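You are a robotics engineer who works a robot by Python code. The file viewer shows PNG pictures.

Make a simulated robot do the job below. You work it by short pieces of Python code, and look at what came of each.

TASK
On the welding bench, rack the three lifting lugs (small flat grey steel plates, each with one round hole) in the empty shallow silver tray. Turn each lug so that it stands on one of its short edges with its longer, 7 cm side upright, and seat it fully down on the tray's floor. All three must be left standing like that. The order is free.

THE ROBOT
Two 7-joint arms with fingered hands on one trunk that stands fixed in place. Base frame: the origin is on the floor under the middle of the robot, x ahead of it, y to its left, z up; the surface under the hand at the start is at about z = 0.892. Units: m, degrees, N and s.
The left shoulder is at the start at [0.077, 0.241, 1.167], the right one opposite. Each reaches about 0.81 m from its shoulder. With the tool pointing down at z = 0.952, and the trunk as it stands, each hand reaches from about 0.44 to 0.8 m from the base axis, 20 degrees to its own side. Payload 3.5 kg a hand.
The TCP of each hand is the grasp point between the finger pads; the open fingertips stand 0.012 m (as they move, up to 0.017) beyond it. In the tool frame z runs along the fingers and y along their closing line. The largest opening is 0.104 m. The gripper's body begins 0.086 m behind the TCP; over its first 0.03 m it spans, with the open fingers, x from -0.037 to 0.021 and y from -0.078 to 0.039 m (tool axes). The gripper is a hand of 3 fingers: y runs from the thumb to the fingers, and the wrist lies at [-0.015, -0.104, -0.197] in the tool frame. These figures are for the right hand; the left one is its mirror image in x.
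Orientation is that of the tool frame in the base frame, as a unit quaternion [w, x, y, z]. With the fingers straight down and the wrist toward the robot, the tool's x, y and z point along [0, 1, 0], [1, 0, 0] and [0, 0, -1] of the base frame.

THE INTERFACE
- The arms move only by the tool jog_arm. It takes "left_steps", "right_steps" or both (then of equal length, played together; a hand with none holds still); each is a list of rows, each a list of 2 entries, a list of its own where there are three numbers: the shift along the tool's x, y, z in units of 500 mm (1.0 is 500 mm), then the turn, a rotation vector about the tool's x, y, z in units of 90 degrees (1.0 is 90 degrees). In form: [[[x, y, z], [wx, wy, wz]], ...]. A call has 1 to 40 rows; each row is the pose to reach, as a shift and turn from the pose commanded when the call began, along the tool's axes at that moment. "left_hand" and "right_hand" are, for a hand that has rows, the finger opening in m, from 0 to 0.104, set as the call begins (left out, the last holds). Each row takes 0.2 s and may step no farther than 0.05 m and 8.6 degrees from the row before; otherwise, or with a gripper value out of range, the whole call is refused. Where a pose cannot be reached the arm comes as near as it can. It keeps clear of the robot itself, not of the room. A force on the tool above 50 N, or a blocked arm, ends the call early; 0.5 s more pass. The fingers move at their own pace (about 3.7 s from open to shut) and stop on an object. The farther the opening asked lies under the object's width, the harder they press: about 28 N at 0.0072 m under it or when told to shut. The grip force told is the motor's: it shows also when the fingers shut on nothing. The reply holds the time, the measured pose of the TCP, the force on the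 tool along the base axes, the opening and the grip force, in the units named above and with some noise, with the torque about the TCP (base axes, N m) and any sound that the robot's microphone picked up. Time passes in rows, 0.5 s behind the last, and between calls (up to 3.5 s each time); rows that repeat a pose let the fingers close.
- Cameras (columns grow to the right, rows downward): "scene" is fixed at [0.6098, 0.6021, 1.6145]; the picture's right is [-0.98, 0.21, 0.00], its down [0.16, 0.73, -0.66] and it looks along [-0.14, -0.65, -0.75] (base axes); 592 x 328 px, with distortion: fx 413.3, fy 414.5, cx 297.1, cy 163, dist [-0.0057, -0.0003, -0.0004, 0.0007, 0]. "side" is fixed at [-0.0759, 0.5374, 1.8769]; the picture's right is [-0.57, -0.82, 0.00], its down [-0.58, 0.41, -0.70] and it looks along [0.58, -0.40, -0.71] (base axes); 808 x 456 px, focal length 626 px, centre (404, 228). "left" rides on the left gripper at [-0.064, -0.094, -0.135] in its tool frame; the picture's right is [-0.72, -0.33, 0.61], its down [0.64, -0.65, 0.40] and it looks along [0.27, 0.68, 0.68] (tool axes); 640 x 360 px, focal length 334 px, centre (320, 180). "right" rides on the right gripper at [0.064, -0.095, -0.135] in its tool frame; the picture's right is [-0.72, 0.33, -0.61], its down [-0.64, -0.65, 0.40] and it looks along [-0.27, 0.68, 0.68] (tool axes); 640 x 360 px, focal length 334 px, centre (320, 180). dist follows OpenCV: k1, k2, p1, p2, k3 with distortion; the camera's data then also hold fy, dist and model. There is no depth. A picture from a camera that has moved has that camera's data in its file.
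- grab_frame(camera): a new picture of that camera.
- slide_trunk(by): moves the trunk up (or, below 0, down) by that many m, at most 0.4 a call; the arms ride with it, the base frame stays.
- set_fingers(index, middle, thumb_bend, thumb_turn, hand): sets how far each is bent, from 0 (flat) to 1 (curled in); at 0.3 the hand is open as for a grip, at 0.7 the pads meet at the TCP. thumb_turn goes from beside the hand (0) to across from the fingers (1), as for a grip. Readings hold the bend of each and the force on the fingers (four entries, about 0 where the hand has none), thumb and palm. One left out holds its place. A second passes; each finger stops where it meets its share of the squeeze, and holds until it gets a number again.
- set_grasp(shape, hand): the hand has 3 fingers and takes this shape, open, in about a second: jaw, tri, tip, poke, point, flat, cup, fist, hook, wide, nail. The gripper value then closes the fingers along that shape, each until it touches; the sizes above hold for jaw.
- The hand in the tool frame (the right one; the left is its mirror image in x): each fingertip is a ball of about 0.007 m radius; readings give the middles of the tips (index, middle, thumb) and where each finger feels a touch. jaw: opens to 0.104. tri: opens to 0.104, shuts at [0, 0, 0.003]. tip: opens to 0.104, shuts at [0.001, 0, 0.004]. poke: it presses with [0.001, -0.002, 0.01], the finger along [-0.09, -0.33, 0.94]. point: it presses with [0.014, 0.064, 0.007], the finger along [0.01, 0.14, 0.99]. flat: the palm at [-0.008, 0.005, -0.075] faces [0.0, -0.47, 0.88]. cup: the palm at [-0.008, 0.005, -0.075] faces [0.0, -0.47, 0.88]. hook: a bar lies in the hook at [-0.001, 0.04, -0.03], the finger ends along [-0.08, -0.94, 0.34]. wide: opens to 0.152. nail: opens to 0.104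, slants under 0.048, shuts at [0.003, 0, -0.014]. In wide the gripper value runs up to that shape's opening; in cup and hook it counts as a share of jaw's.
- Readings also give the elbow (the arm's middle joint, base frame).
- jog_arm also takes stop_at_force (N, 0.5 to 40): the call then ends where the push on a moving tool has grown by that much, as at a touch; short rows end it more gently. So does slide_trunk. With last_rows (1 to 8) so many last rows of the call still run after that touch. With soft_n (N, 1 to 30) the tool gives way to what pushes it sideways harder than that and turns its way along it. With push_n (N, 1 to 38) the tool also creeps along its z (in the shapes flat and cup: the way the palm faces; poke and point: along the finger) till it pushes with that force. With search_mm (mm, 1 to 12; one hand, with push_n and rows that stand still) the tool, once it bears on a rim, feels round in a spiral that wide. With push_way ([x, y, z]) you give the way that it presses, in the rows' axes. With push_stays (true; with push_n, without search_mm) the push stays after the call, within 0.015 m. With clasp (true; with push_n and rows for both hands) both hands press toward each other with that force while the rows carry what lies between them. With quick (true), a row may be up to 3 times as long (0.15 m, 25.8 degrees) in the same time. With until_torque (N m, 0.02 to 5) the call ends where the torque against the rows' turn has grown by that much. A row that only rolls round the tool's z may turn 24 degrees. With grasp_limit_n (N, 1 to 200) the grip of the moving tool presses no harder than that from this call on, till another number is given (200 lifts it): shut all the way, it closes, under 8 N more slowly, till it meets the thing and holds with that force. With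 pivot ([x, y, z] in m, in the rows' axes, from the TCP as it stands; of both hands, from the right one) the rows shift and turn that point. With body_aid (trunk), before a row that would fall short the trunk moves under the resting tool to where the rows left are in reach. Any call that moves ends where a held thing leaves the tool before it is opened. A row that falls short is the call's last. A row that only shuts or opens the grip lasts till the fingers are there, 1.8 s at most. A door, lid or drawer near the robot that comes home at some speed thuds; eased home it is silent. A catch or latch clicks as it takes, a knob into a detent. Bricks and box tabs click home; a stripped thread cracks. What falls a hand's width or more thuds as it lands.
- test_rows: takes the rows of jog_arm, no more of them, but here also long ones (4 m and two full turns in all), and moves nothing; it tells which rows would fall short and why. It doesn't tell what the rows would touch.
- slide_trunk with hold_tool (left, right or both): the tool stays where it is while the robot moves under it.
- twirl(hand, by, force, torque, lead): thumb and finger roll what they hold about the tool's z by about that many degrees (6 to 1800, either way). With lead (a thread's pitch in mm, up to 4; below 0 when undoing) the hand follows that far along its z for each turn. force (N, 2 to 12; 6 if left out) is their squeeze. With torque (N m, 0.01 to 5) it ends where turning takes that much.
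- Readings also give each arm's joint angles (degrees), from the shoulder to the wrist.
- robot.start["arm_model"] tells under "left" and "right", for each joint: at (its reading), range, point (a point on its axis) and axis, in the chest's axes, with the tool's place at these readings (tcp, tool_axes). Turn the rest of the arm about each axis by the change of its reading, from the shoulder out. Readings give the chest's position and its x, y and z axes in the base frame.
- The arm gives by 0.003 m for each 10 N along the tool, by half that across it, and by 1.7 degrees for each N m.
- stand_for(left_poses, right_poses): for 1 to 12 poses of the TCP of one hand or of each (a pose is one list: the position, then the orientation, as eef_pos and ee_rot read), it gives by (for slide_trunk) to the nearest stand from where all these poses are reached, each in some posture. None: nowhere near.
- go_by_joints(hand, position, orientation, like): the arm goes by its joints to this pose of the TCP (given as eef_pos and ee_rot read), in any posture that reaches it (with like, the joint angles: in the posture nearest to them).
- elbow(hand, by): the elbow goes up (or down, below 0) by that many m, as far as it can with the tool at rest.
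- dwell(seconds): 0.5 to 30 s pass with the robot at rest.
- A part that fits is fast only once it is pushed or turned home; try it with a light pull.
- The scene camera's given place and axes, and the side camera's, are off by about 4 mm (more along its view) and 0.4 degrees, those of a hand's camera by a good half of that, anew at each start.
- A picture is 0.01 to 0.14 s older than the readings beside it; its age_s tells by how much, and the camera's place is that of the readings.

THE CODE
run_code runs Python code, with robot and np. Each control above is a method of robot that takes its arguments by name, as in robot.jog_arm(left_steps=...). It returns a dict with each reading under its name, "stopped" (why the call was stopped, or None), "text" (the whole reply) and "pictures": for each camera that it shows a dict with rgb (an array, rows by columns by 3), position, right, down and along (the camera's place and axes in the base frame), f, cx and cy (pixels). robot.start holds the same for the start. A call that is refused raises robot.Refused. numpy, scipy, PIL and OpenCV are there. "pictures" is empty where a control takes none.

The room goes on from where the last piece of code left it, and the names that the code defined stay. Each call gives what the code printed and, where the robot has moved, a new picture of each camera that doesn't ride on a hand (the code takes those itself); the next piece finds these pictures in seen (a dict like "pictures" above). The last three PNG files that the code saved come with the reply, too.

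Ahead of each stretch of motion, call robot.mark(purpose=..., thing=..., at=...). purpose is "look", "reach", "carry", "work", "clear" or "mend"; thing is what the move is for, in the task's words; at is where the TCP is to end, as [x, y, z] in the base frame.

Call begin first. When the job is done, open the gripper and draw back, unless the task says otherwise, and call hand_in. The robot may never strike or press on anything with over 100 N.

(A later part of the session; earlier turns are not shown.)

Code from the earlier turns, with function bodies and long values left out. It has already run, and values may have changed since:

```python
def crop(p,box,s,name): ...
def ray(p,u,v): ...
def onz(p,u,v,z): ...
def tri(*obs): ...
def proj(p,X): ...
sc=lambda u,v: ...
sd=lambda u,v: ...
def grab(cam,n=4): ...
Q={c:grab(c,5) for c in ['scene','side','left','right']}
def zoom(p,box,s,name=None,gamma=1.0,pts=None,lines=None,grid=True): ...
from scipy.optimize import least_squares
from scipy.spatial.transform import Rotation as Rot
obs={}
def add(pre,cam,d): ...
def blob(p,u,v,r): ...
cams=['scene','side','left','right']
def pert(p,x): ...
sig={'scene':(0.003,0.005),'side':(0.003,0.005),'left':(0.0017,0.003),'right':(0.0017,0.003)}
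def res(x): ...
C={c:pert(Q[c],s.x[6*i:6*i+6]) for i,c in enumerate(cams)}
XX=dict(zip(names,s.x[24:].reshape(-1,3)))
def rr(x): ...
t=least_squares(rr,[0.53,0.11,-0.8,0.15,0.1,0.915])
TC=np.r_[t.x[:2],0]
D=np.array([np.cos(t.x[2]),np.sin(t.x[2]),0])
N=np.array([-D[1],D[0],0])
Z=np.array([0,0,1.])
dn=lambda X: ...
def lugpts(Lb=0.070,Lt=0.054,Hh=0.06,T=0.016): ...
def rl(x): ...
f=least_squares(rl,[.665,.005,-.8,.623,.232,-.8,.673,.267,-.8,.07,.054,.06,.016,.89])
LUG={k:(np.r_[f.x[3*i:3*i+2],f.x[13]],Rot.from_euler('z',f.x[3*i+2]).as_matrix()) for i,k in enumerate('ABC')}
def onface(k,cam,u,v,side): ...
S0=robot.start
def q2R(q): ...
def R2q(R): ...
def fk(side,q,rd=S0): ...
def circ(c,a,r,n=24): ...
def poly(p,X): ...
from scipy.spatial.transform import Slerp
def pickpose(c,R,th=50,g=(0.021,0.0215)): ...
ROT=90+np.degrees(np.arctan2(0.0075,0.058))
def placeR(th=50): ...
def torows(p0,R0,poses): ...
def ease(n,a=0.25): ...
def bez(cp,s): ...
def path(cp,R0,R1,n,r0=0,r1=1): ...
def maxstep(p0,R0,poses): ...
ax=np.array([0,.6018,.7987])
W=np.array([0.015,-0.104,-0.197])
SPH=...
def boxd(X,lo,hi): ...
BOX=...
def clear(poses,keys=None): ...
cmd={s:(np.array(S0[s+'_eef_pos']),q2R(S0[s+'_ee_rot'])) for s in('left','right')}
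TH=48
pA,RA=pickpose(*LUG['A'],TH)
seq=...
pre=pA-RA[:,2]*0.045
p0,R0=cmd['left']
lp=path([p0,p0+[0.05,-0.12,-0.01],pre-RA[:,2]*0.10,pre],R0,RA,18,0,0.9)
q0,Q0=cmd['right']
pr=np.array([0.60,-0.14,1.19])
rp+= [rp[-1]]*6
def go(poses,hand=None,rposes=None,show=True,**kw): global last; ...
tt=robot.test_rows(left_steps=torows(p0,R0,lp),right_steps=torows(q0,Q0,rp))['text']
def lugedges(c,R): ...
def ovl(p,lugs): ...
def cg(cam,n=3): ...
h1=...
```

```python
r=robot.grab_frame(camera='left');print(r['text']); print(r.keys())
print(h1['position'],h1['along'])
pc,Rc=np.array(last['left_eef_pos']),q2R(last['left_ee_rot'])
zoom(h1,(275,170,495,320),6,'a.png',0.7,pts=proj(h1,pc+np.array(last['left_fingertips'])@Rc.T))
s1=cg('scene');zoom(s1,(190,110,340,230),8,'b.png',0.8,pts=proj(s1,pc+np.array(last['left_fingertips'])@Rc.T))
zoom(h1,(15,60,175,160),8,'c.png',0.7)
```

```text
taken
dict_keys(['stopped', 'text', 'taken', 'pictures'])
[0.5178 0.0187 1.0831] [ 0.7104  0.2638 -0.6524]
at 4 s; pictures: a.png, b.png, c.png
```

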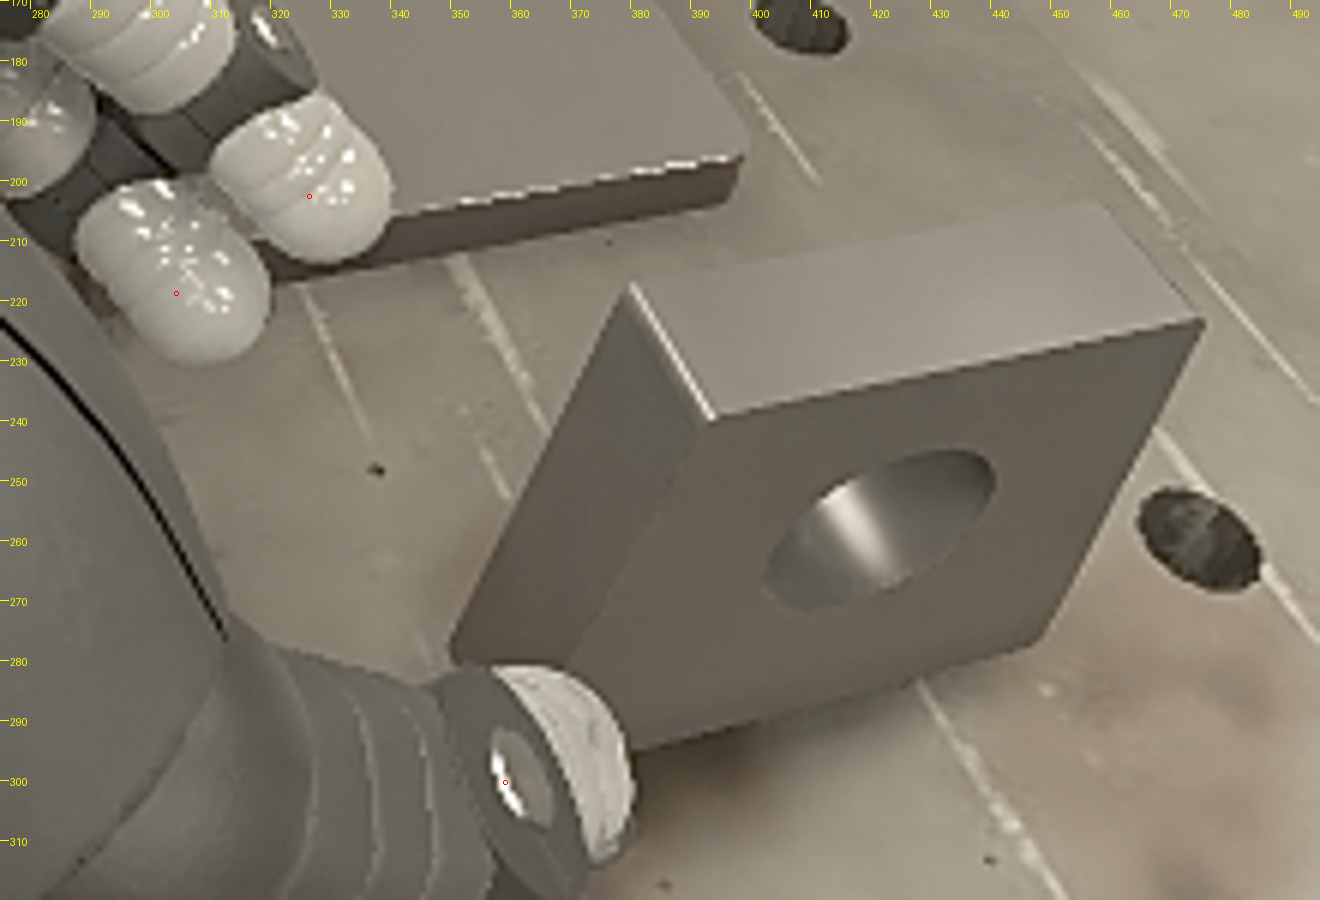

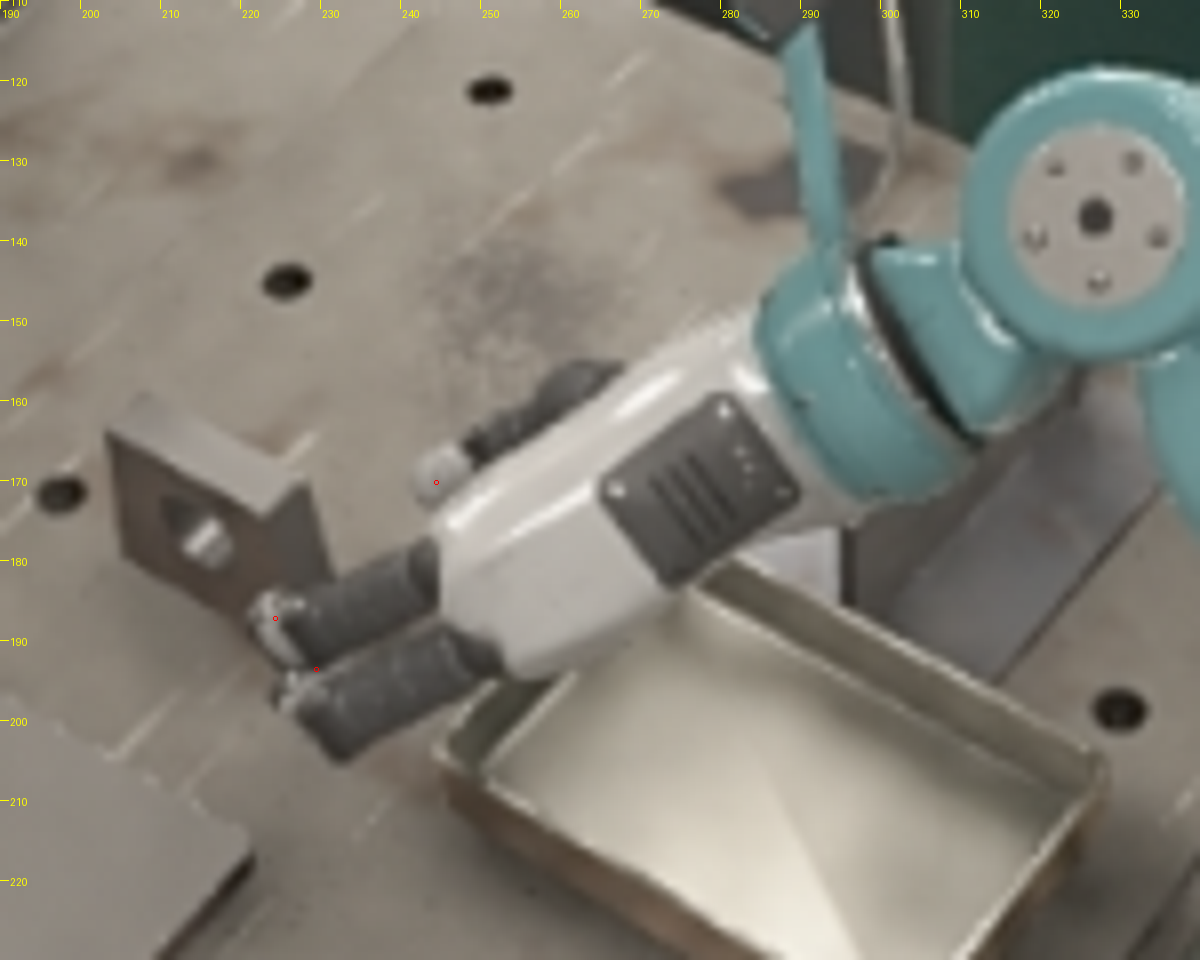

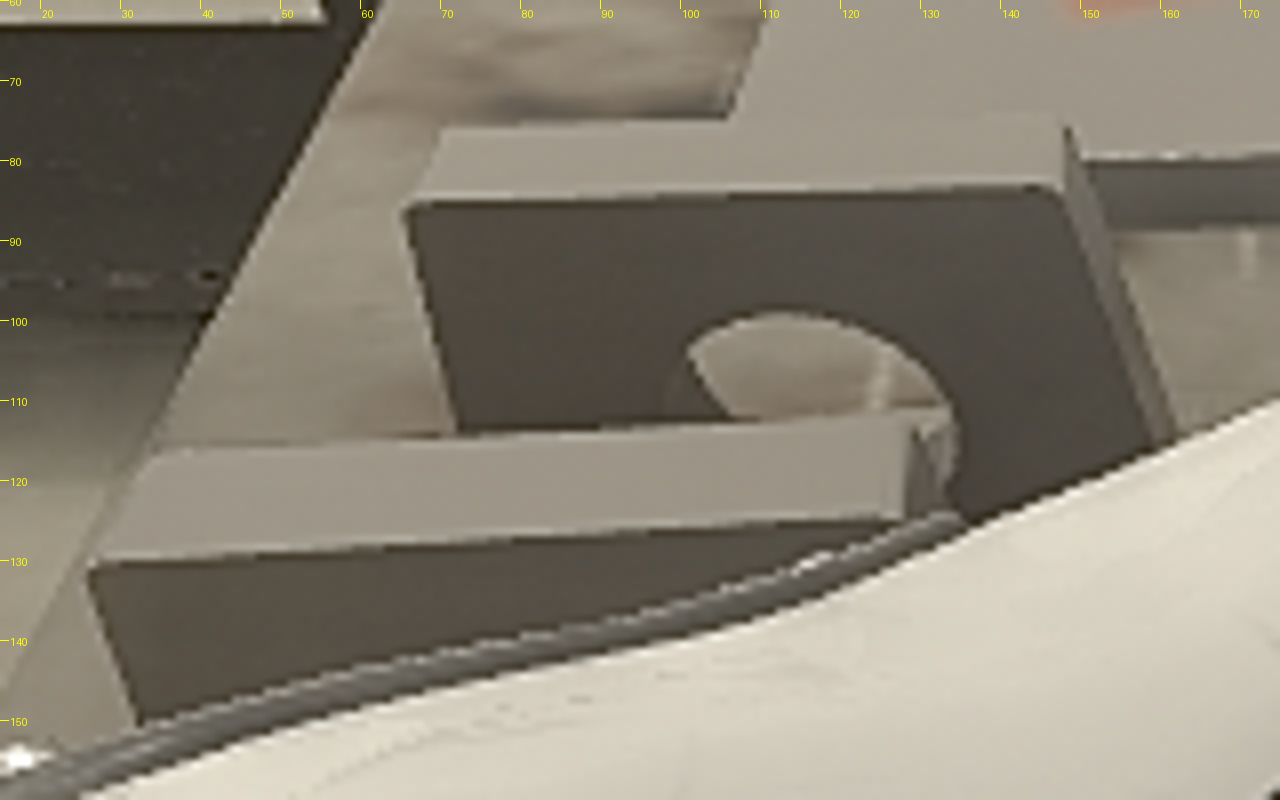

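```python
Q['l1']=h1
add('A','l1',dict(TNL=(380,216.7),TNR=(393.8,240),TFL=(457.3,203.3),TFR=(476,222.8),BNL=(349.5,279.3),BFR=(448,277.3)))
add('C','l1',dict(TNL=(70.2,75.8),TNR=(65,85.2),TFR=(147.5,82.8),TFL=(148.3,74.3)))
add('B','l1',dict(TNR=(25.5,130.4),TNL=(34,116.3),TFR=(128,124.3)))
obs['h1']['l1']=(475,260);obs['h7']['l1']=(408.4,174);obs['h8']['l1']=(365.5,118.6)
obs['h2']={'scene':(276.3,270.4),'left':(486,122.5)}
def pertc(p,x):
    M=np.c_[p['right'],p['down'],p['along']];return pert(p,np.r_[M@x[:3],M@x[3:]])
hs=[k for k in obs if k[0]=='h']
tipsW=pc+np.array(last['left_fingertips'])@Rc.T
def cams_(x):
    Cx={c:pertc(Q[c],x[6*i:6*i+6]) for i,c in enumerate(cams)};Cx['l1']=pertc(Q['l1'],x[12:18]);return Cx
def res2(x):
    Cx=cams_(x);r=[];y=x[24:38];Hx=x[38:].reshape(-1,2)
    for i,c in enumerate(cams): r+=list(x[6*i:6*i+3]/sig[c][0])+list(x[6*i+3:6*i+6]/sig[c][1])
    M=lugpts(*y[9:13])
    for i,k in enumerate('ABC'):
        R=Rot.from_euler('z',y[3*i+2]).as_matrix();c=np.r_[y[3*i:3*i+2],y[13]]
        for m,q in M.items():
            for cam,uv in obs.get(k+m,{}).items(): r+=list((proj(Cx[cam],c+R@q)[0]-uv)/0.4)
    for k,h in zip(hs,Hx):
        for cam,uv in obs[k].items(): r+=list((proj(Cx[cam],np.r_[h,y[13]])[0]-uv)/0.4)
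    r+=list((proj(Cx['l1'],tipsW[:2])-[[329,202.3],[308.5,219]]).ravel()/1.5)
    return np.array(r)
s2=least_squares(res2,np.r_[np.zeros(24),f.x,np.array([XX[k][:2] for k in hs]).ravel()])
print(s2.fun.std());print(s2.x[:24].reshape(4,6));y=s2.x[24:38];print(y,np.degrees(y[[2,5,8]]));print(f.x, s2.fun[-4:])
print(Rc.T@(h1['position']-pc), q2R(S0['left_ee_rot']).T@(Q['left']['position']-S0['left_eef_pos']))
```

```text
0.7184008469334655
[[-0.0014  0.0006  0.0021 -0.0039 -0.0055 -0.0063]
 [ 0.001   0.0005 -0.0005 -0.003   0.0013  0.0005]
 [-0.0028  0.0011 -0.0012  0.0052  0.0006 -0.0034]
 [-0.0001 -0.0011  0.0003  0.0035 -0.0018 -0.0003]]
[ 0.666   0.0073 -0.7716  0.6234  0.2332 -0.7779  0.6729  0.2691 -0.773
  0.0688  0.0551  0.0586  0.0168  0.8913] [-44.21   -44.5708 -44.2893]
[ 0.6647  0.0058 -0.7772  0.6227  0.2323 -0.7819  0.6724  0.268  -0.776
  0.0687  0.0546  0.0579  0.0169  0.8912] [ 1.2748  0.1356  0.1958 -0.368 ]
[-0.0639 -0.0951 -0.1371] [-0.0643 -0.0947 -0.1351]
at 4 s; pictures: none, as the robot has not moved
```

```python
pl0,Rl0=np.array(S0['left_eef_pos']),q2R(S0['left_ee_rot'])
Mc=lambda p:np.c_[p['right'],p['down'],p['along']]
CT_R=Rot.from_matrix([Rl0.T@Mc(Q['left']),RA.T@Mc(h1)]).mean().as_matrix();CT_p=np.array([-0.0642,-0.0945,-0.135])
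def toolof(p):
    R=Rot.from_matrix(Mc(p)@CT_R.T).as_matrix();return p['position']-R@CT_p,R
pc,Rc=toolof(h1);print(pc,pre)
tipsW=pc+np.array(last['left_fingertips'])@Rc.T
s2=least_squares(res2,s2.x)
print(s2.fun.std());print(s2.x[:24].reshape(4,6));y=s2.x[24:38];print(y,np.degrees(y[[2,5,8]]));print(s2.fun[-4:])
C=cams_(s2.x);XL=s2.x[12:18]
LUG={k:(np.r_[y[3*i:3*i+2],y[13]],Rot.from_euler('z',y[3*i+2]).as_matrix()) for i,k in enumerate('ABC')}
f.x[:]=y
hp=np.array([onface('A','l1',*uv,-1)[[0,2]] for uv in [(402,266.5),(410,271.8),(425,267.5),(441,250.5),(433,244.7),(412,252.5),(436,259.5),(422,247)]])
hf=least_squares(lambda x:np.linalg.norm(hp-x[:2],axis=1)-x[2],[0,.033,.013]);print(hf.x,hf.fun)
t=least_squares(rr,t.x);print(t.x,np.degrees(t.x[2]),t.fun.std())
```

```text
[0.6251 0.0461 0.9452] [0.624  0.0458 0.9452]
0.7185416443810592
[[-0.0016  0.0003  0.0027 -0.004  -0.0053 -0.0063]
 [ 0.001   0.0003  0.0004 -0.0031  0.0012  0.0006]
 [-0.0029  0.0006 -0.0013  0.0049  0.0004 -0.0032]
 [-0.0001 -0.0014  0.0003  0.0036 -0.0019 -0.0002]]
[ 0.6659  0.0076 -0.7716  0.6233  0.2332 -0.778   0.6728  0.269  -0.7731
  0.0687  0.055   0.0585  0.0168  0.892 ] [-44.2114 -44.5778 -44.2979]
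[ 1.1369 -0.2171 -0.0328 -0.6702]
[-0.0003  0.0334  0.0133] [-0.0002 -0.0004  0.0003 -0.0003 -0.0005  0.0005  0.0003  0.0002]
[ 0.533   0.1085 -0.8103  0.1476  0.0976  0.9156] -46.42822282391228 0.42073773550888344
at 4 s; pictures: none, as the robot has not moved
```

```python
TC=np.r_[t.x[:2],0];D=np.array([np.cos(t.x[2]),np.sin(t.x[2]),0]);N=np.array([-D[1],D[0],0])
G=(0.0207,0.021)
def cg(cam,n=3):
    p=grab(cam,n)
    if cam in('scene','side'): q=dict(C[cam]);q['rgb']=p['rgb'];return q
    if cam=='left': q=pertc(p,XL);q['tool']=toolof(p);return q
    return pertc(p,s2.x[18:24])
pA,RA=pickpose(*LUG['A'],TH,G)
robot.mark(purpose='reach',thing='first lifting lug',at=list(map(float,pA)))
p0,R0=cmd['left']
r=go(path([p0,pA],R0,RA,6),0.034)
if not r['stopped'] and np.linalg.norm(r['left_ft_force'])<3:
    r=go([(pA,RA)],0.0)
h2=cg('left');zoom(h2,(200,130,480,330),4,'a.png',0.8,lines=ovl(h2,[LUG['A']]))
s1=cg('scene');zoom(s1,(190,130,300,220),9,'b.png',0.8,lines=ovl(s1,[LUG['A']]))
```

```text
stopped None clock 5.5 target [0.6492 0.0239 0.9153] rot err [ 0.0652  0.2108 -0.0324]
clock: 5.5
left_eef_pos: [0.6497, 0.0238, 0.9142]
left_ee_rot: [0.375, 0.344, 0.847, -0.153]
left_ft_force: [-0.6, 0.7, -0.1]
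left_ft_torque: [0.02, -0.02, 0.0]
left_finger_gap: 0.0321
left_gripper_force: 0.1
left_shape: jaw
left_bend: [0.57, 0.57, 0.57, 1.0]
left_finger forces: [0.0, 0.0, 0.1, 0.0, 0.0, 0.0]
left_fingertips: [[-0.0068, 0.0235, 0.0045], [0.0111, 0.0244, 0.004], [0.0002, -0.0244, 0.0026]]
left_joint angles: [52.9, 9.9, -51.9, 90.7, -5.6, -75.2, 116.0]
left_elbow: [0.2966, 0.2684, 0.9614]
left joints allow a turn about the tool's z of: [360.0, -130.0]
trunk travel left (down, up): [-0.264, 0.49]
chest position: [0.0561, -0.0001, 1.1702]
chest axes: [[0.9874, 0.0, -0.158], [0.0, 1.0, 0.0], [0.158, 0.0, 0.9874]]
stopped None clock 7.2 target [0.6492 0.0239 0.9153] rot err [ 0.0652  0.2108 -0.0324]
clock: 7.2
left_eef_pos: [0.6503, 0.0234, 0.9151]
left_ee_rot: [0.375, 0.344, 0.847, -0.153]
left_ft_force: [-1.1, -1.0, -0.1]
left_mean force: [0.08, 0.1, 0.07]
left_ft_torque: [0.0, 0.0, -0.02]
left_finger_gap: 0.0079
left_gripper_force: 28.1
left_shape: jaw
left_bend: [0.68, 0.67, 0.66, 1.0]
left_finger forces: [17.1, 10.1, 0.1, 0.1, 27.5, 0.1]
left_fingertips: [[-0.0069, 0.0104, 0.0037], [0.0105, 0.0109, 0.0038], [0.0001, -0.0138, 0.0025]]
left_touch: [[-0.0069, 0.0059, 0.004], [0.01, 0.0064, 0.0038], [0.0002, -0.0088, 0.003]]
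left_joint angles: [52.9, 10.0, -51.9, 90.8, -5.6, -75.3, 116.0]
left_elbow: [0.298, 0.2687, 0.9591]
left joints allow a turn about the tool's z of: [360.0, -130.0]
trunk travel left (down, up): [-0.264, 0.49]
chest position: [0.0561, 0.0, 1.1702]
chest axes: [[0.9874, 0.0, -0.1581], [0.0, 1.0, -0.0001], [0.1581, 0.0001, 0.9874]]
at 7 s; pictures: scene, side, a.png, b.png
```

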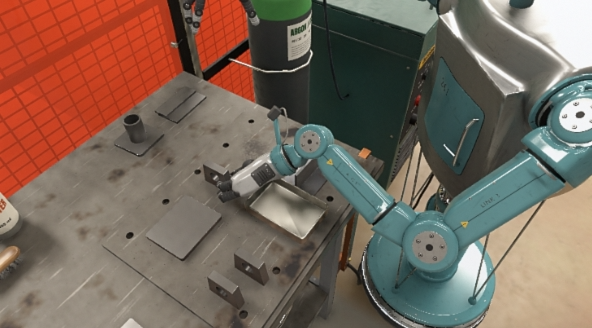

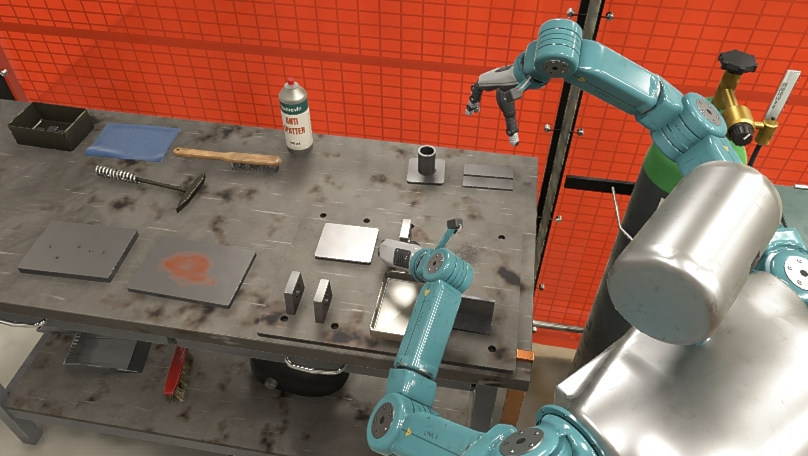

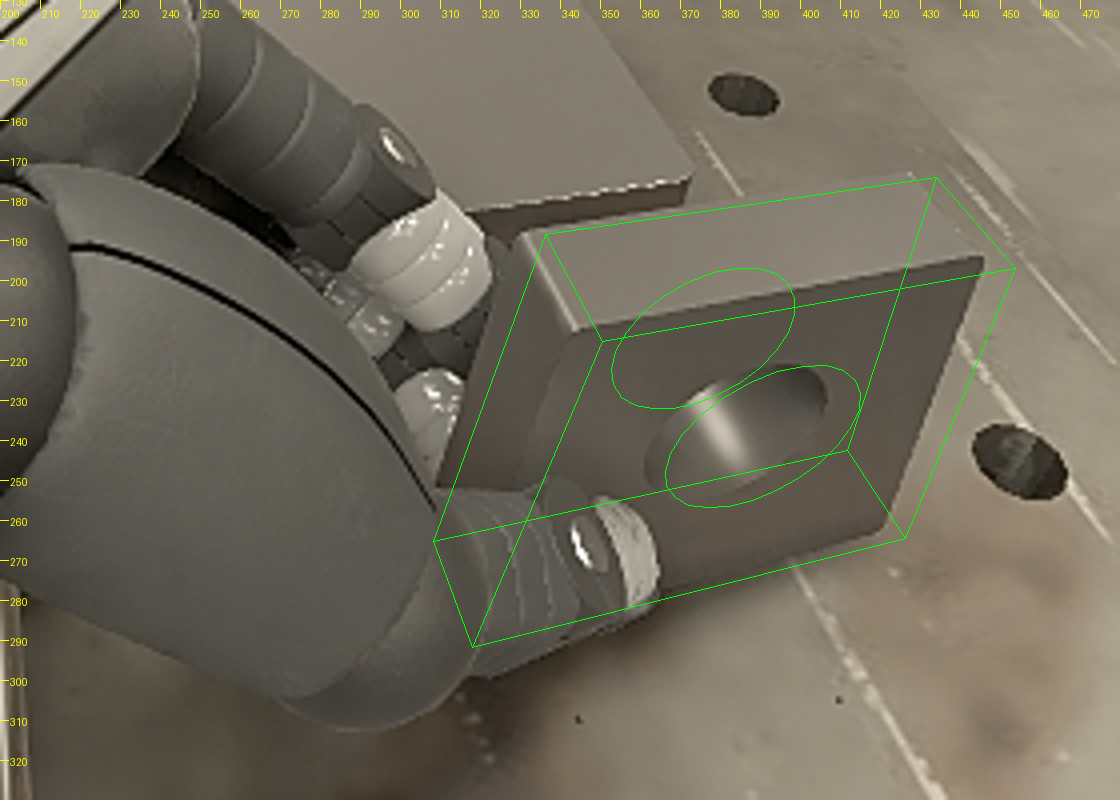

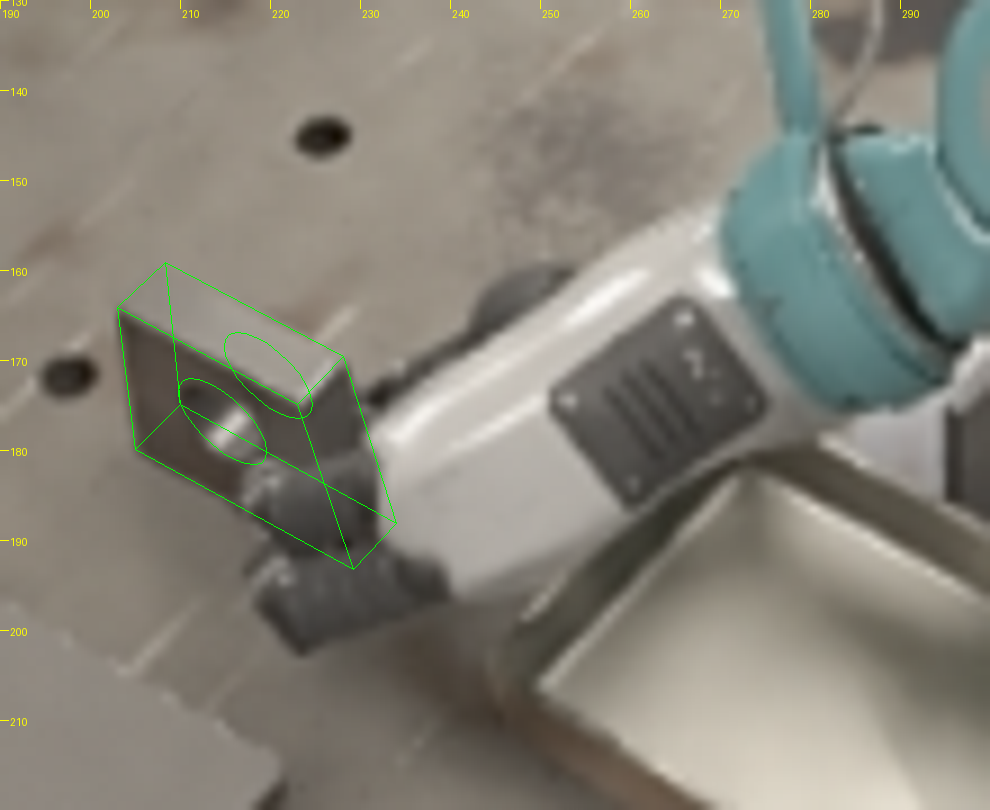

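```python
HX={k:np.r_[h,y[13]] for k,h in zip(hs,s2.x[38:].reshape(-1,2))}
print(proj(h2,HX['h1']),(200+1020/4,130+461/4),proj(h2,HX['h7']),(200+744/4,130+94.5/4))
print(h2['tool'][0])
ML=lugpts(0.0692,0.055,0.0585,0.0168)
def fitlug(views,c0,R0,sp=0.01,sr=0.2):
    def rs(x):
        R=R0@Rot.from_rotvec(x[3:]).as_matrix();c=c0+x[:3]
        return np.r_[np.concatenate([(proj(p,c+R@ML[m])[0]-uv)/0.5 for p,d in views for m,uv in d.items()]),x[:3]/sp,x[3:]/sr]
    o=least_squares(rs,np.zeros(6));print('shift(lug axes)',R0.T@o.x[:3],'rot',np.degrees(o.x[3:]),'rms px',o.fun[:-6].std()*.5)
    return c0+o.x[:3],R0@Rot.from_rotvec(o.x[3:]).as_matrix()
Z4=lambda u,v:(200+u/4,130+v/4)
la=fitlug([(h2,dict(TNL=Z4(521,231),TNR=Z4(579,331),TFR=Z4(984,256),TFL=Z4(908,171),BFR=Z4(884,529)))],*LUG['A'],0.005,0.01)
```

```text
[[459.0641 245.528 ]] (455.0, 245.25) [[388.4111 152.8667]] (386.0, 153.625)
[0.6511 0.0255 0.9139]
shift(lug axes) [-0.0007  0.0034 -0.0027] rot [-0.5649 -0.1708  0.5561] rms px 0.20076212205250824
at 7 s; pictures: none, as the robot has not moved
```

```python
ps=np.array([toolof(robot.grab_frame(camera='left')['pictures']['left'])[0] for i in range(6)]);print(ps,pA)
def inhand(p,l): tp,tR=p['tool'];return tR.T@(l[0]-tp),tR.T@l[1]
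ih=inhand(h2,la);print(ih[0],RA.T@(LUG['A'][0]-pA))
print('touches in lug frame',[ih[1].T@(np.array(q)-ih[0]) for q in last['left_touch']])
SL=np.arctan2((0.0692-0.055)/2,0.0585)
FOOT=np.array([(0.0692+0.055)/4,0,0.0585/2])
def lugtarget(dd,nn=0,z=0.8955):
    R=np.c_[-N,D,Z]@Rot.from_rotvec([0,np.pi/2+SL,0]).as_matrix()
    return TC+D*dd+N*nn+Z*z-R@FOOT,R
def toolfor(l,ih): R=l[1]@ih[1].T;return l[0]-R@ih[0],R
def corners(p,R,ih): return {m:p+R@(ih[0]+ih[1]@q) for m,q in ML.items()}
pP,RP=toolfor(lugtarget(0.05),ih);print(dn(pP),np.degrees(Rot.from_matrix(placeR(TH).T@RP).as_rotvec()))
for m,q in corners(pP,RP,ih).items(): print(m,dn(q))
hov=pP+Z*0.035
cp=path([pA,pA+Z*0.10,hov+Z*0.045,hov],RA,RP,24,0.1,0.97)
print(maxstep(pA,RA,cp),clear(cp))
for p,R in cp:
    cs=np.array([dn(q) for q in corners(p,R,ih).values()]);print(dn(p),cs.min(0))
print(robot.test_rows(left_steps=torows(pA,RA,cp))['text'])
```

```text
[[0.6511 0.0255 0.9139]
 [0.6511 0.0255 0.9139]
 [0.6511 0.0255 0.9139]
 [0.6511 0.0255 0.9139]
 [0.6511 0.0255 0.9139]
 [0.6511 0.0255 0.9139]] [0.6492 0.0239 0.9153]
[0.0033 0.001  0.0331] [0.0018 0.     0.0329]
touches in lug frame [array([-0.0147,  0.0048,  0.0272]), array([-0.0262,  0.0056,  0.0148]), array([-0.0204, -0.0097,  0.0224])]
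[ 0.0491 -0.0019  0.9491] [ 0.2057 -0.2151  0.9776]
TNL [ 0.0584 -0.0361  0.9501]
TNR [ 0.0416 -0.0361  0.9501]
TFL [ 0.0584 -0.0295  0.8955]
TFR [ 0.0416 -0.0295  0.8955]
BNL [0.0584 0.0211 0.9642]
BNR [0.0416 0.0211 0.9642]
BFL [0.0584 0.0295 0.8955]
BFR [0.0416 0.0295 0.8955]
(np.float64(0.008982210352940981), np.float64(7.674106469342599)) {'web': np.float64(0.0175), 'tray': np.float64(0.0205), 'B': np.float64(0.1245), 'C': np.float64(0.1763)}
[0.1414 0.0259 0.9168] [0.1288 0.0175 0.892 ]
[0.1414 0.0259 0.9194] [0.1287 0.0175 0.8946]
[0.1412 0.0258 0.9237] [0.1284 0.0177 0.8987]
[0.1407 0.0257 0.9297] [0.1276 0.0175 0.9036]
[0.1398 0.0254 0.9375] [0.126  0.0159 0.909 ]
[0.1381 0.0249 0.9461] [0.1227 0.0112 0.9142]
[0.1358 0.0242 0.9547] [0.1185 0.0054 0.9185]
[0.1327 0.0233 0.9631] [ 0.1137 -0.0008  0.9223]
[0.1289 0.0221 0.9712] [ 0.1085 -0.0068  0.9261]
[0.1243 0.0207 0.9788] [ 0.1028 -0.0124  0.9297]
[0.119  0.0191 0.9858] [ 0.0969 -0.0176  0.9333]
[0.1129 0.0173 0.9922] [ 0.0906 -0.0222  0.9367]
[0.1062 0.0153 0.9977] [ 0.084  -0.0262  0.9399]
[0.0988 0.013  1.0023] [ 0.0772 -0.0296  0.9427]
[0.0909 0.0107 1.0058] [ 0.0703 -0.0323  0.945 ]
[0.0825 0.0081 1.0079] [ 0.0633 -0.0343  0.9467]
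[0.0739 0.0056 1.0085] [ 0.0565 -0.0355  0.9475]
[0.0655 0.003  1.0071] [ 0.0501 -0.0359  0.9469]
[0.0579 0.0008 1.0032] [ 0.0448 -0.0352  0.9446]
[ 0.0528 -0.0008  0.9977] [ 0.0418 -0.0353  0.9408]
[ 0.0503 -0.0016  0.9922] [ 0.041  -0.036   0.9369]
[ 0.0494 -0.0018  0.9881] [ 0.0412 -0.0361  0.9338]
[ 0.0491 -0.0019  0.9856] [ 0.0415 -0.0361  0.9319]
[ 0.0491 -0.0019  0.9841] [ 0.0416 -0.0361  0.9305]
every row is in reach
left fingertips at the last pose, as now bent (base frame): [[0.572, 0.064, 0.976], [0.581, 0.07, 0.989], [0.559, 0.084, 0.982]]
at 7 s; pictures: scene, side
```

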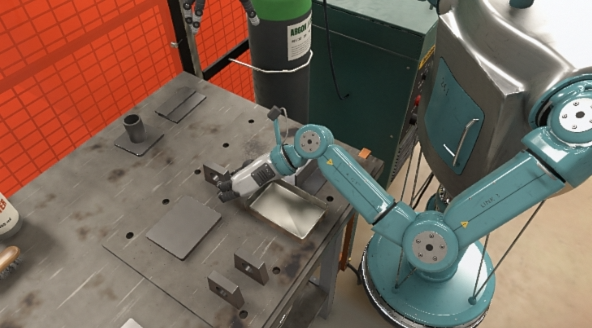

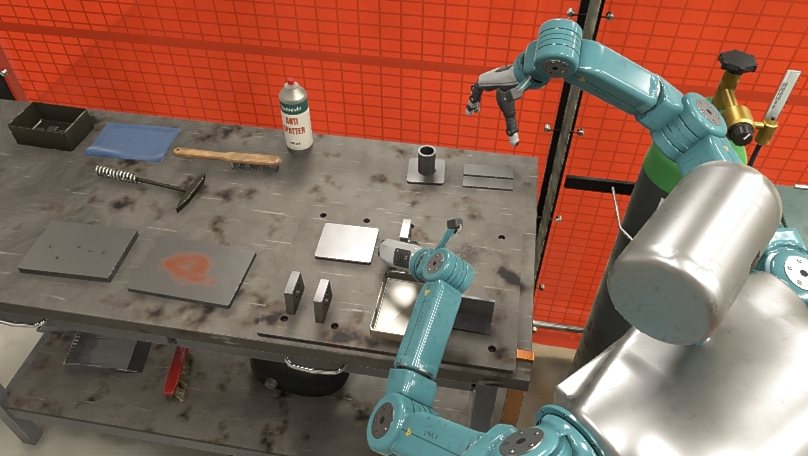

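```python
robot.mark(purpose='carry',thing='first lifting lug',at=list(map(float,pP)))
r=go(cp)
h3=cg('left');tp,tR=h3['tool'];lw=(tp+tR@ih[0],tR@ih[1])
zoom(h3,(200,130,480,330),4,'a.png',0.8,lines=ovl(h3,[lw]))
s1=cg('scene');zoom(s1,(225,130,345,245),8,'b.png',0.8,lines=ovl(s1,[lw]))
zoom(h3,(0,0,640,360),2,'c.png',0.9,grid=False)
```

```text
stopped None clock 12.1 target [0.5654 0.0716 0.9841] rot err [-0.1555  0.248  -0.2373]
clock: 12.1
left_eef_pos: [0.568, 0.0711, 0.985]
left_ee_rot: [-0.158, 0.846, 0.332, 0.387]
left_ft_force: [0.4, 0.7, -3.8]
left_ft_torque: [0.02, 0.02, -0.04]
left_finger_gap: 0.0059
left_gripper_force: 27.8
left_shape: jaw
left_bend: [0.66, 0.69, 0.66, 0.99]
left_finger forces: [18.9, 6.7, 0.1, 0.1, 26.2, 0.0]
left_fingertips: [[-0.0057, 0.012, 0.0037], [0.0101, 0.0096, 0.0034], [-0.0048, -0.0129, 0.0025]]
left_touch: [[-0.0068, 0.0087, 0.0038], [0.009, 0.0051, 0.0031], [-0.0037, -0.0091, 0.0035]]
left_joint angles: [88.0, 22.4, -86.1, 111.8, 22.3, -89.7, 22.5]
left_elbow: [0.3612, 0.3274, 1.1141]
left joints allow a turn about the tool's z of: [150.0, -110.0]
trunk travel left (down, up): [-0.264, 0.49]
chest position: [0.0562, 0.0, 1.1708]
chest axes: [[0.9875, 0.0, -0.1577], [0.0, 1.0, -0.0001], [0.1577, 0.0001, 0.9875]]
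at 12 s; pictures: scene, side, a.png, b.png, c.png
```

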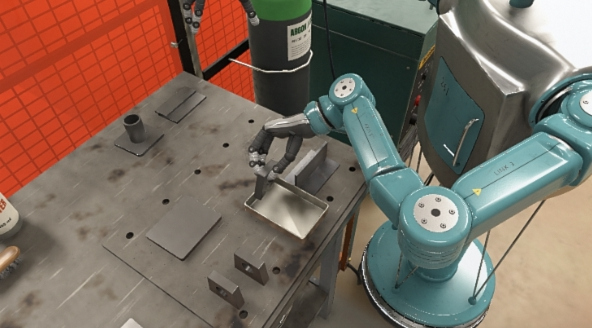

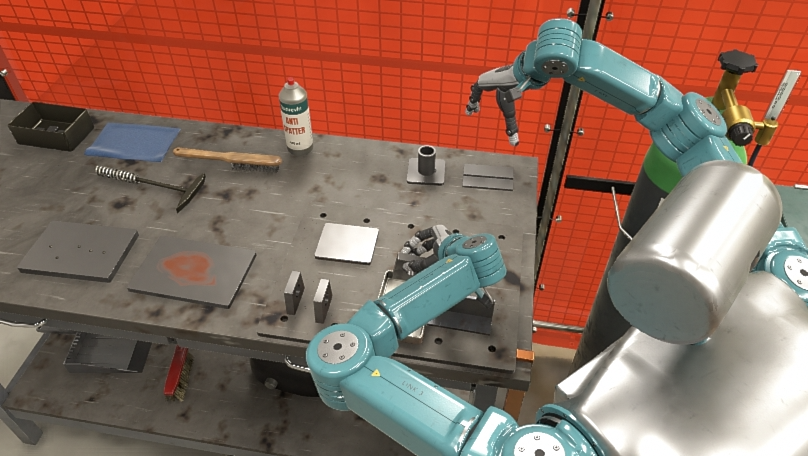

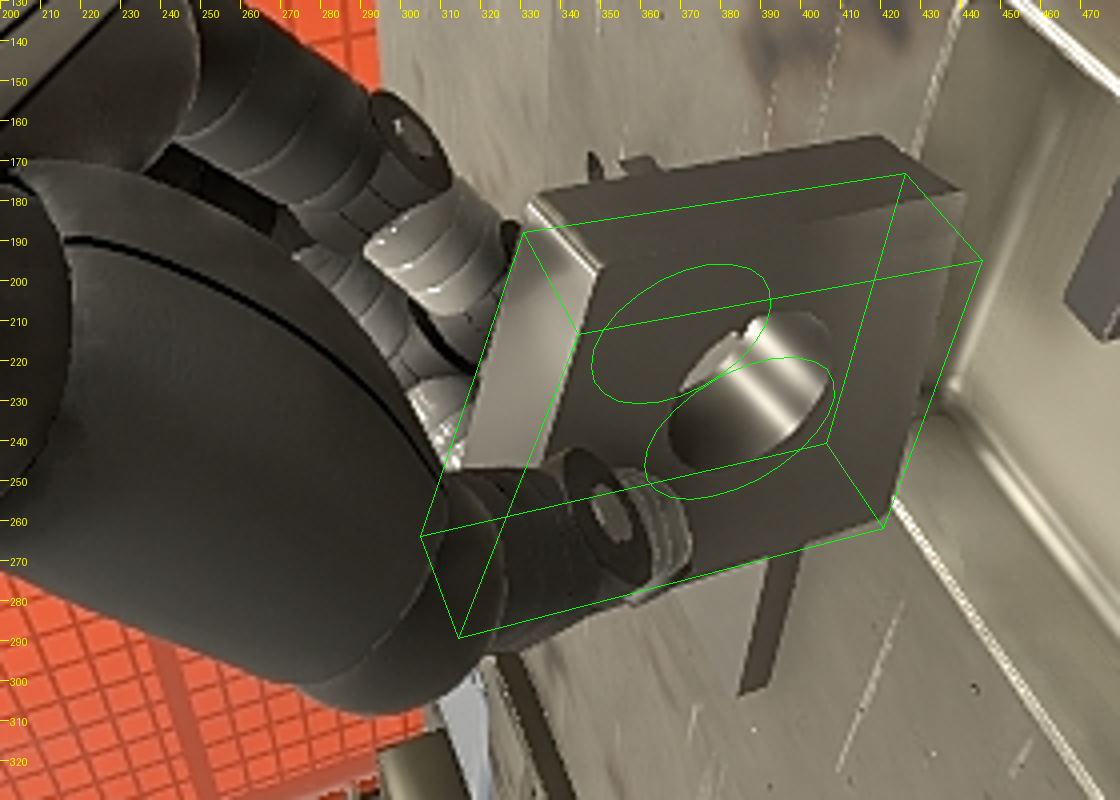

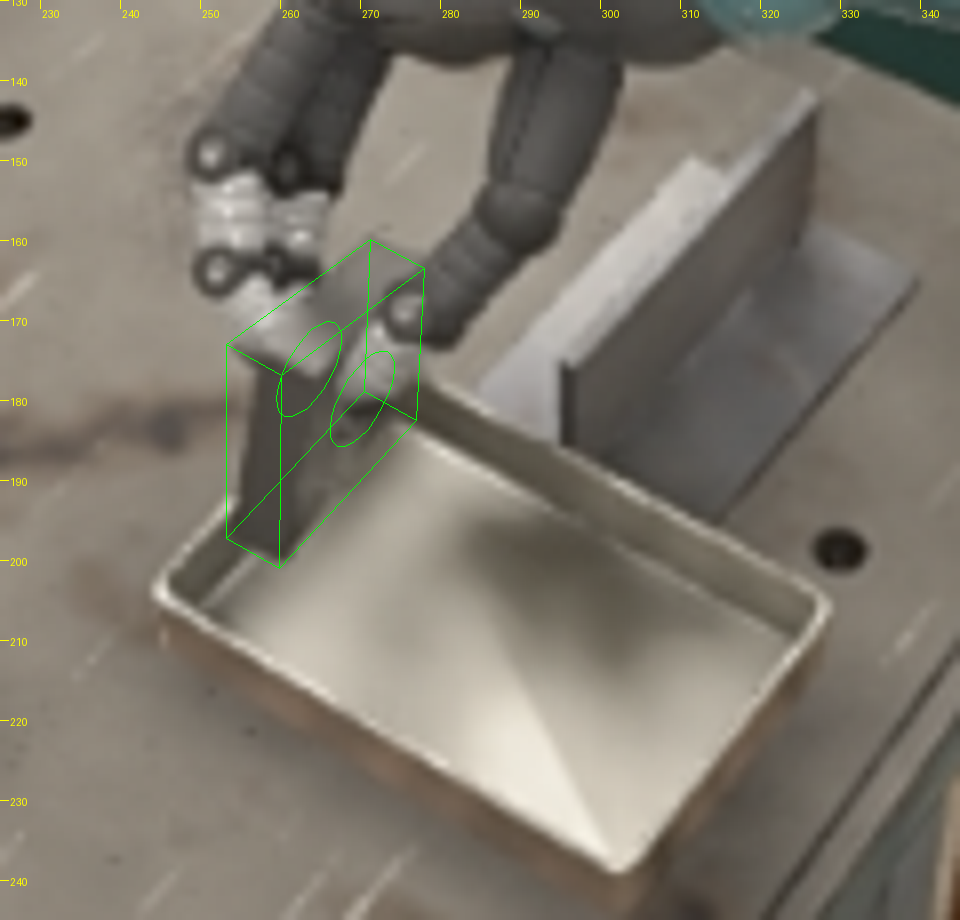

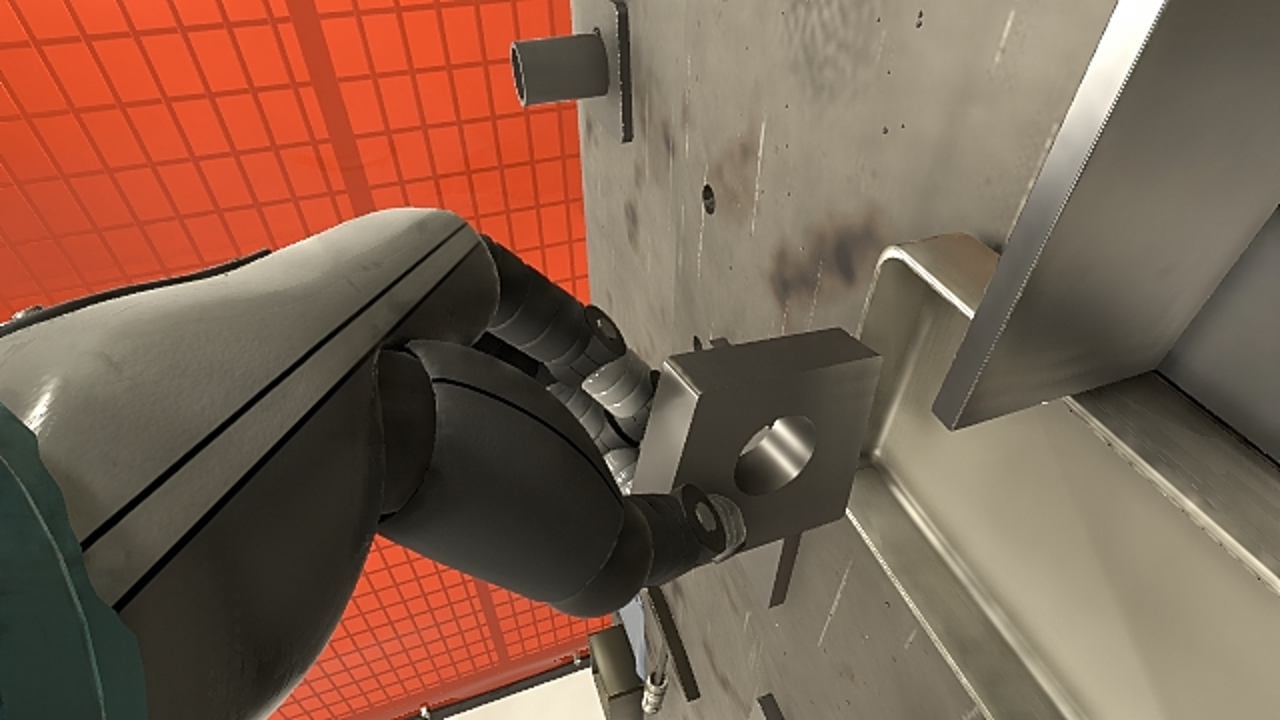

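```python
zoom(h3,(300,150,450,290),7,'a.png',0.55)
zoom(s1,(240,150,290,210),16,'b.png',0.6)
d1=cg('side');zoom(d1,(375,225,445,295),13,'c.png',0.6,lines=ovl(d1,[lw]))
```

```text
at 12 s; pictures: a.png, b.png, c.png
```

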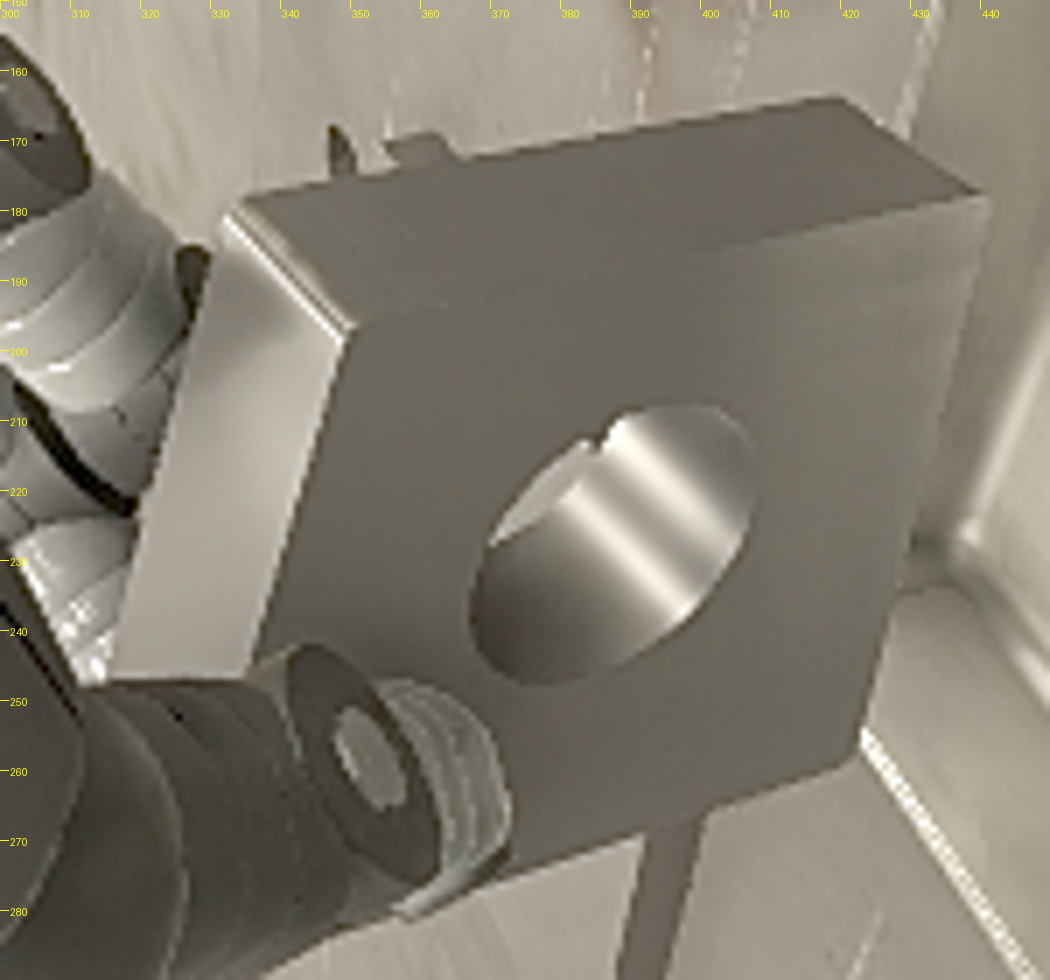

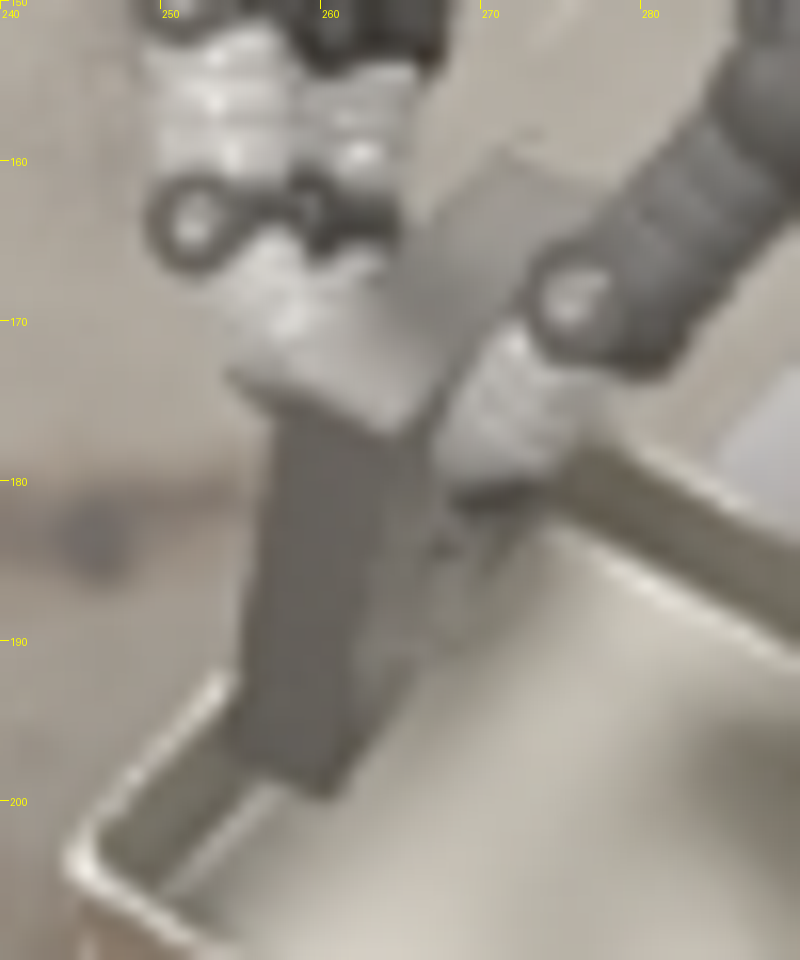

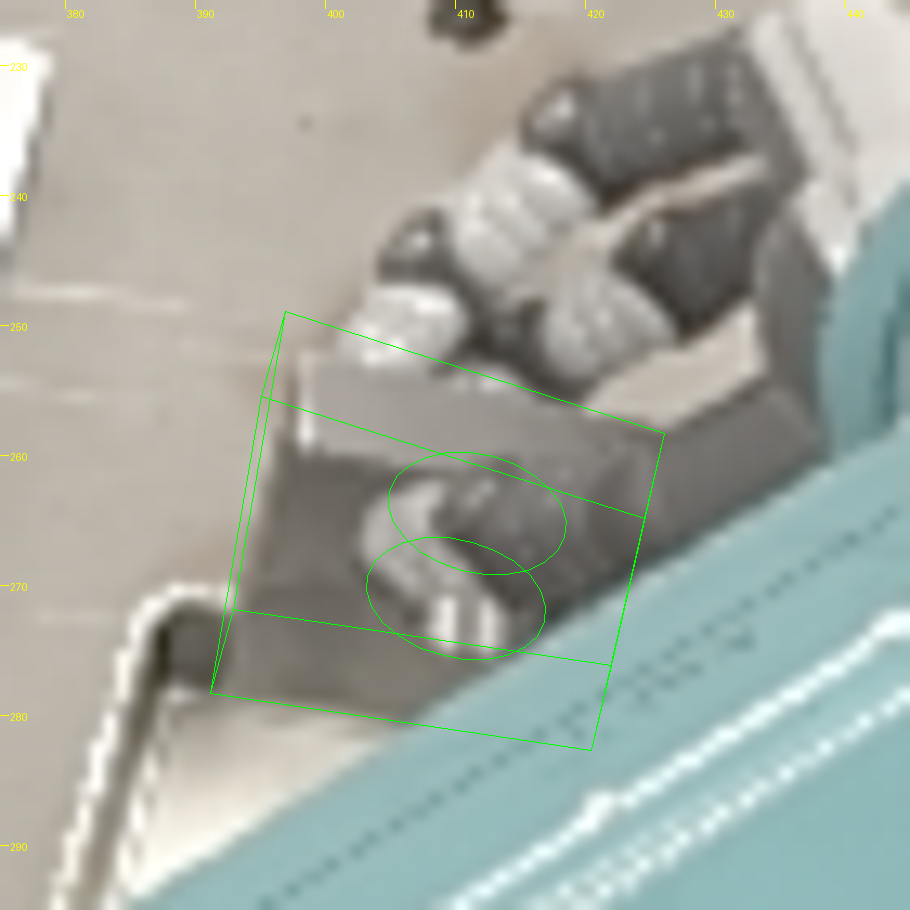

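```python
vh=(h3,dict(TNL=(332.5,178),TNR=(350,197.5),TFL=(420,163.3),TFR=(441.5,177.7),BFR=(422,259)))
vs=(s1,dict(BNL=(257.5,173.8),BNR=(264.5,177.5),BFL=(254,196.8),BFR=(261,200.3),TNL=(271,159)))
vd=(d1,dict(BNL=(398.2,252),BNR=(398.2,259.7),BFR=(391.7,278.8)))
l1=fitlug([vh],*lw);l2=fitlug([vs,vd],*lw);l3=fitlug([vh,vs,vd],*lw)
for l in (l1,l2,l3):
    print({m:dn(l[0]+l[1]@ML[m]) for m in('TFL','BFL','BFR','BNL')})
print(h3['tool'][0],cmd['left'][0])
ihn=inhand(h3,l1)
print('touches in lug frame',[ihn[1].T@(np.array(q)-ihn[0]) for q in last['left_touch']])
print('turn in tool axes',np.degrees(Rot.from_matrix(ihn[1]@ih[1].T).as_rotvec()))
zoom(h3,(300,150,450,290),7,'a.png',0.55,lines=ovl(h3,[l1]))
```

```text
shift(lug axes) [-0.0001 -0.0029  0.0031] rot [-8.9276  2.978   5.9326] rms px 0.3391392353909977
shift(lug axes) [ 0.0004 -0.0037  0.0033] rot [-9.1535  2.5744  5.6786] rms px 0.3605129684052666
shift(lug axes) [-0.0001 -0.0033  0.0032] rot [-9.275   2.9233  6.0592] rms px 0.40442359192440736
{'TFL': array([ 0.0686, -0.0255,  0.9289]), 'BFL': array([0.0599, 0.0327, 0.9317]), 'BFR': array([0.0434, 0.0303, 0.9296]), 'BNL': array([0.0532, 0.02  , 0.9994])}
{'TFL': array([ 0.0679, -0.0258,  0.9287]), 'BFL': array([0.0589, 0.0324, 0.9311]), 'BFR': array([0.0424, 0.0299, 0.9291]), 'BNL': array([0.0525, 0.0202, 0.9989])}
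{'TFL': array([ 0.0686, -0.0256,  0.929 ]), 'BFL': array([0.0596, 0.0326, 0.9317]), 'BFR': array([0.0431, 0.0301, 0.9295]), 'BNL': array([0.0527, 0.02  , 0.9993])}
[0.5684 0.0727 0.9839] [0.5654 0.0716 0.9841]
touches in lug frame [array([-0.015 ,  0.0082,  0.0249]), array([-0.0258,  0.0079,  0.0127]), array([-0.0192, -0.0086,  0.0197])]
turn in tool axes [  1.6582   2.9117 -10.6084]
at 12 s; pictures: a.png
```

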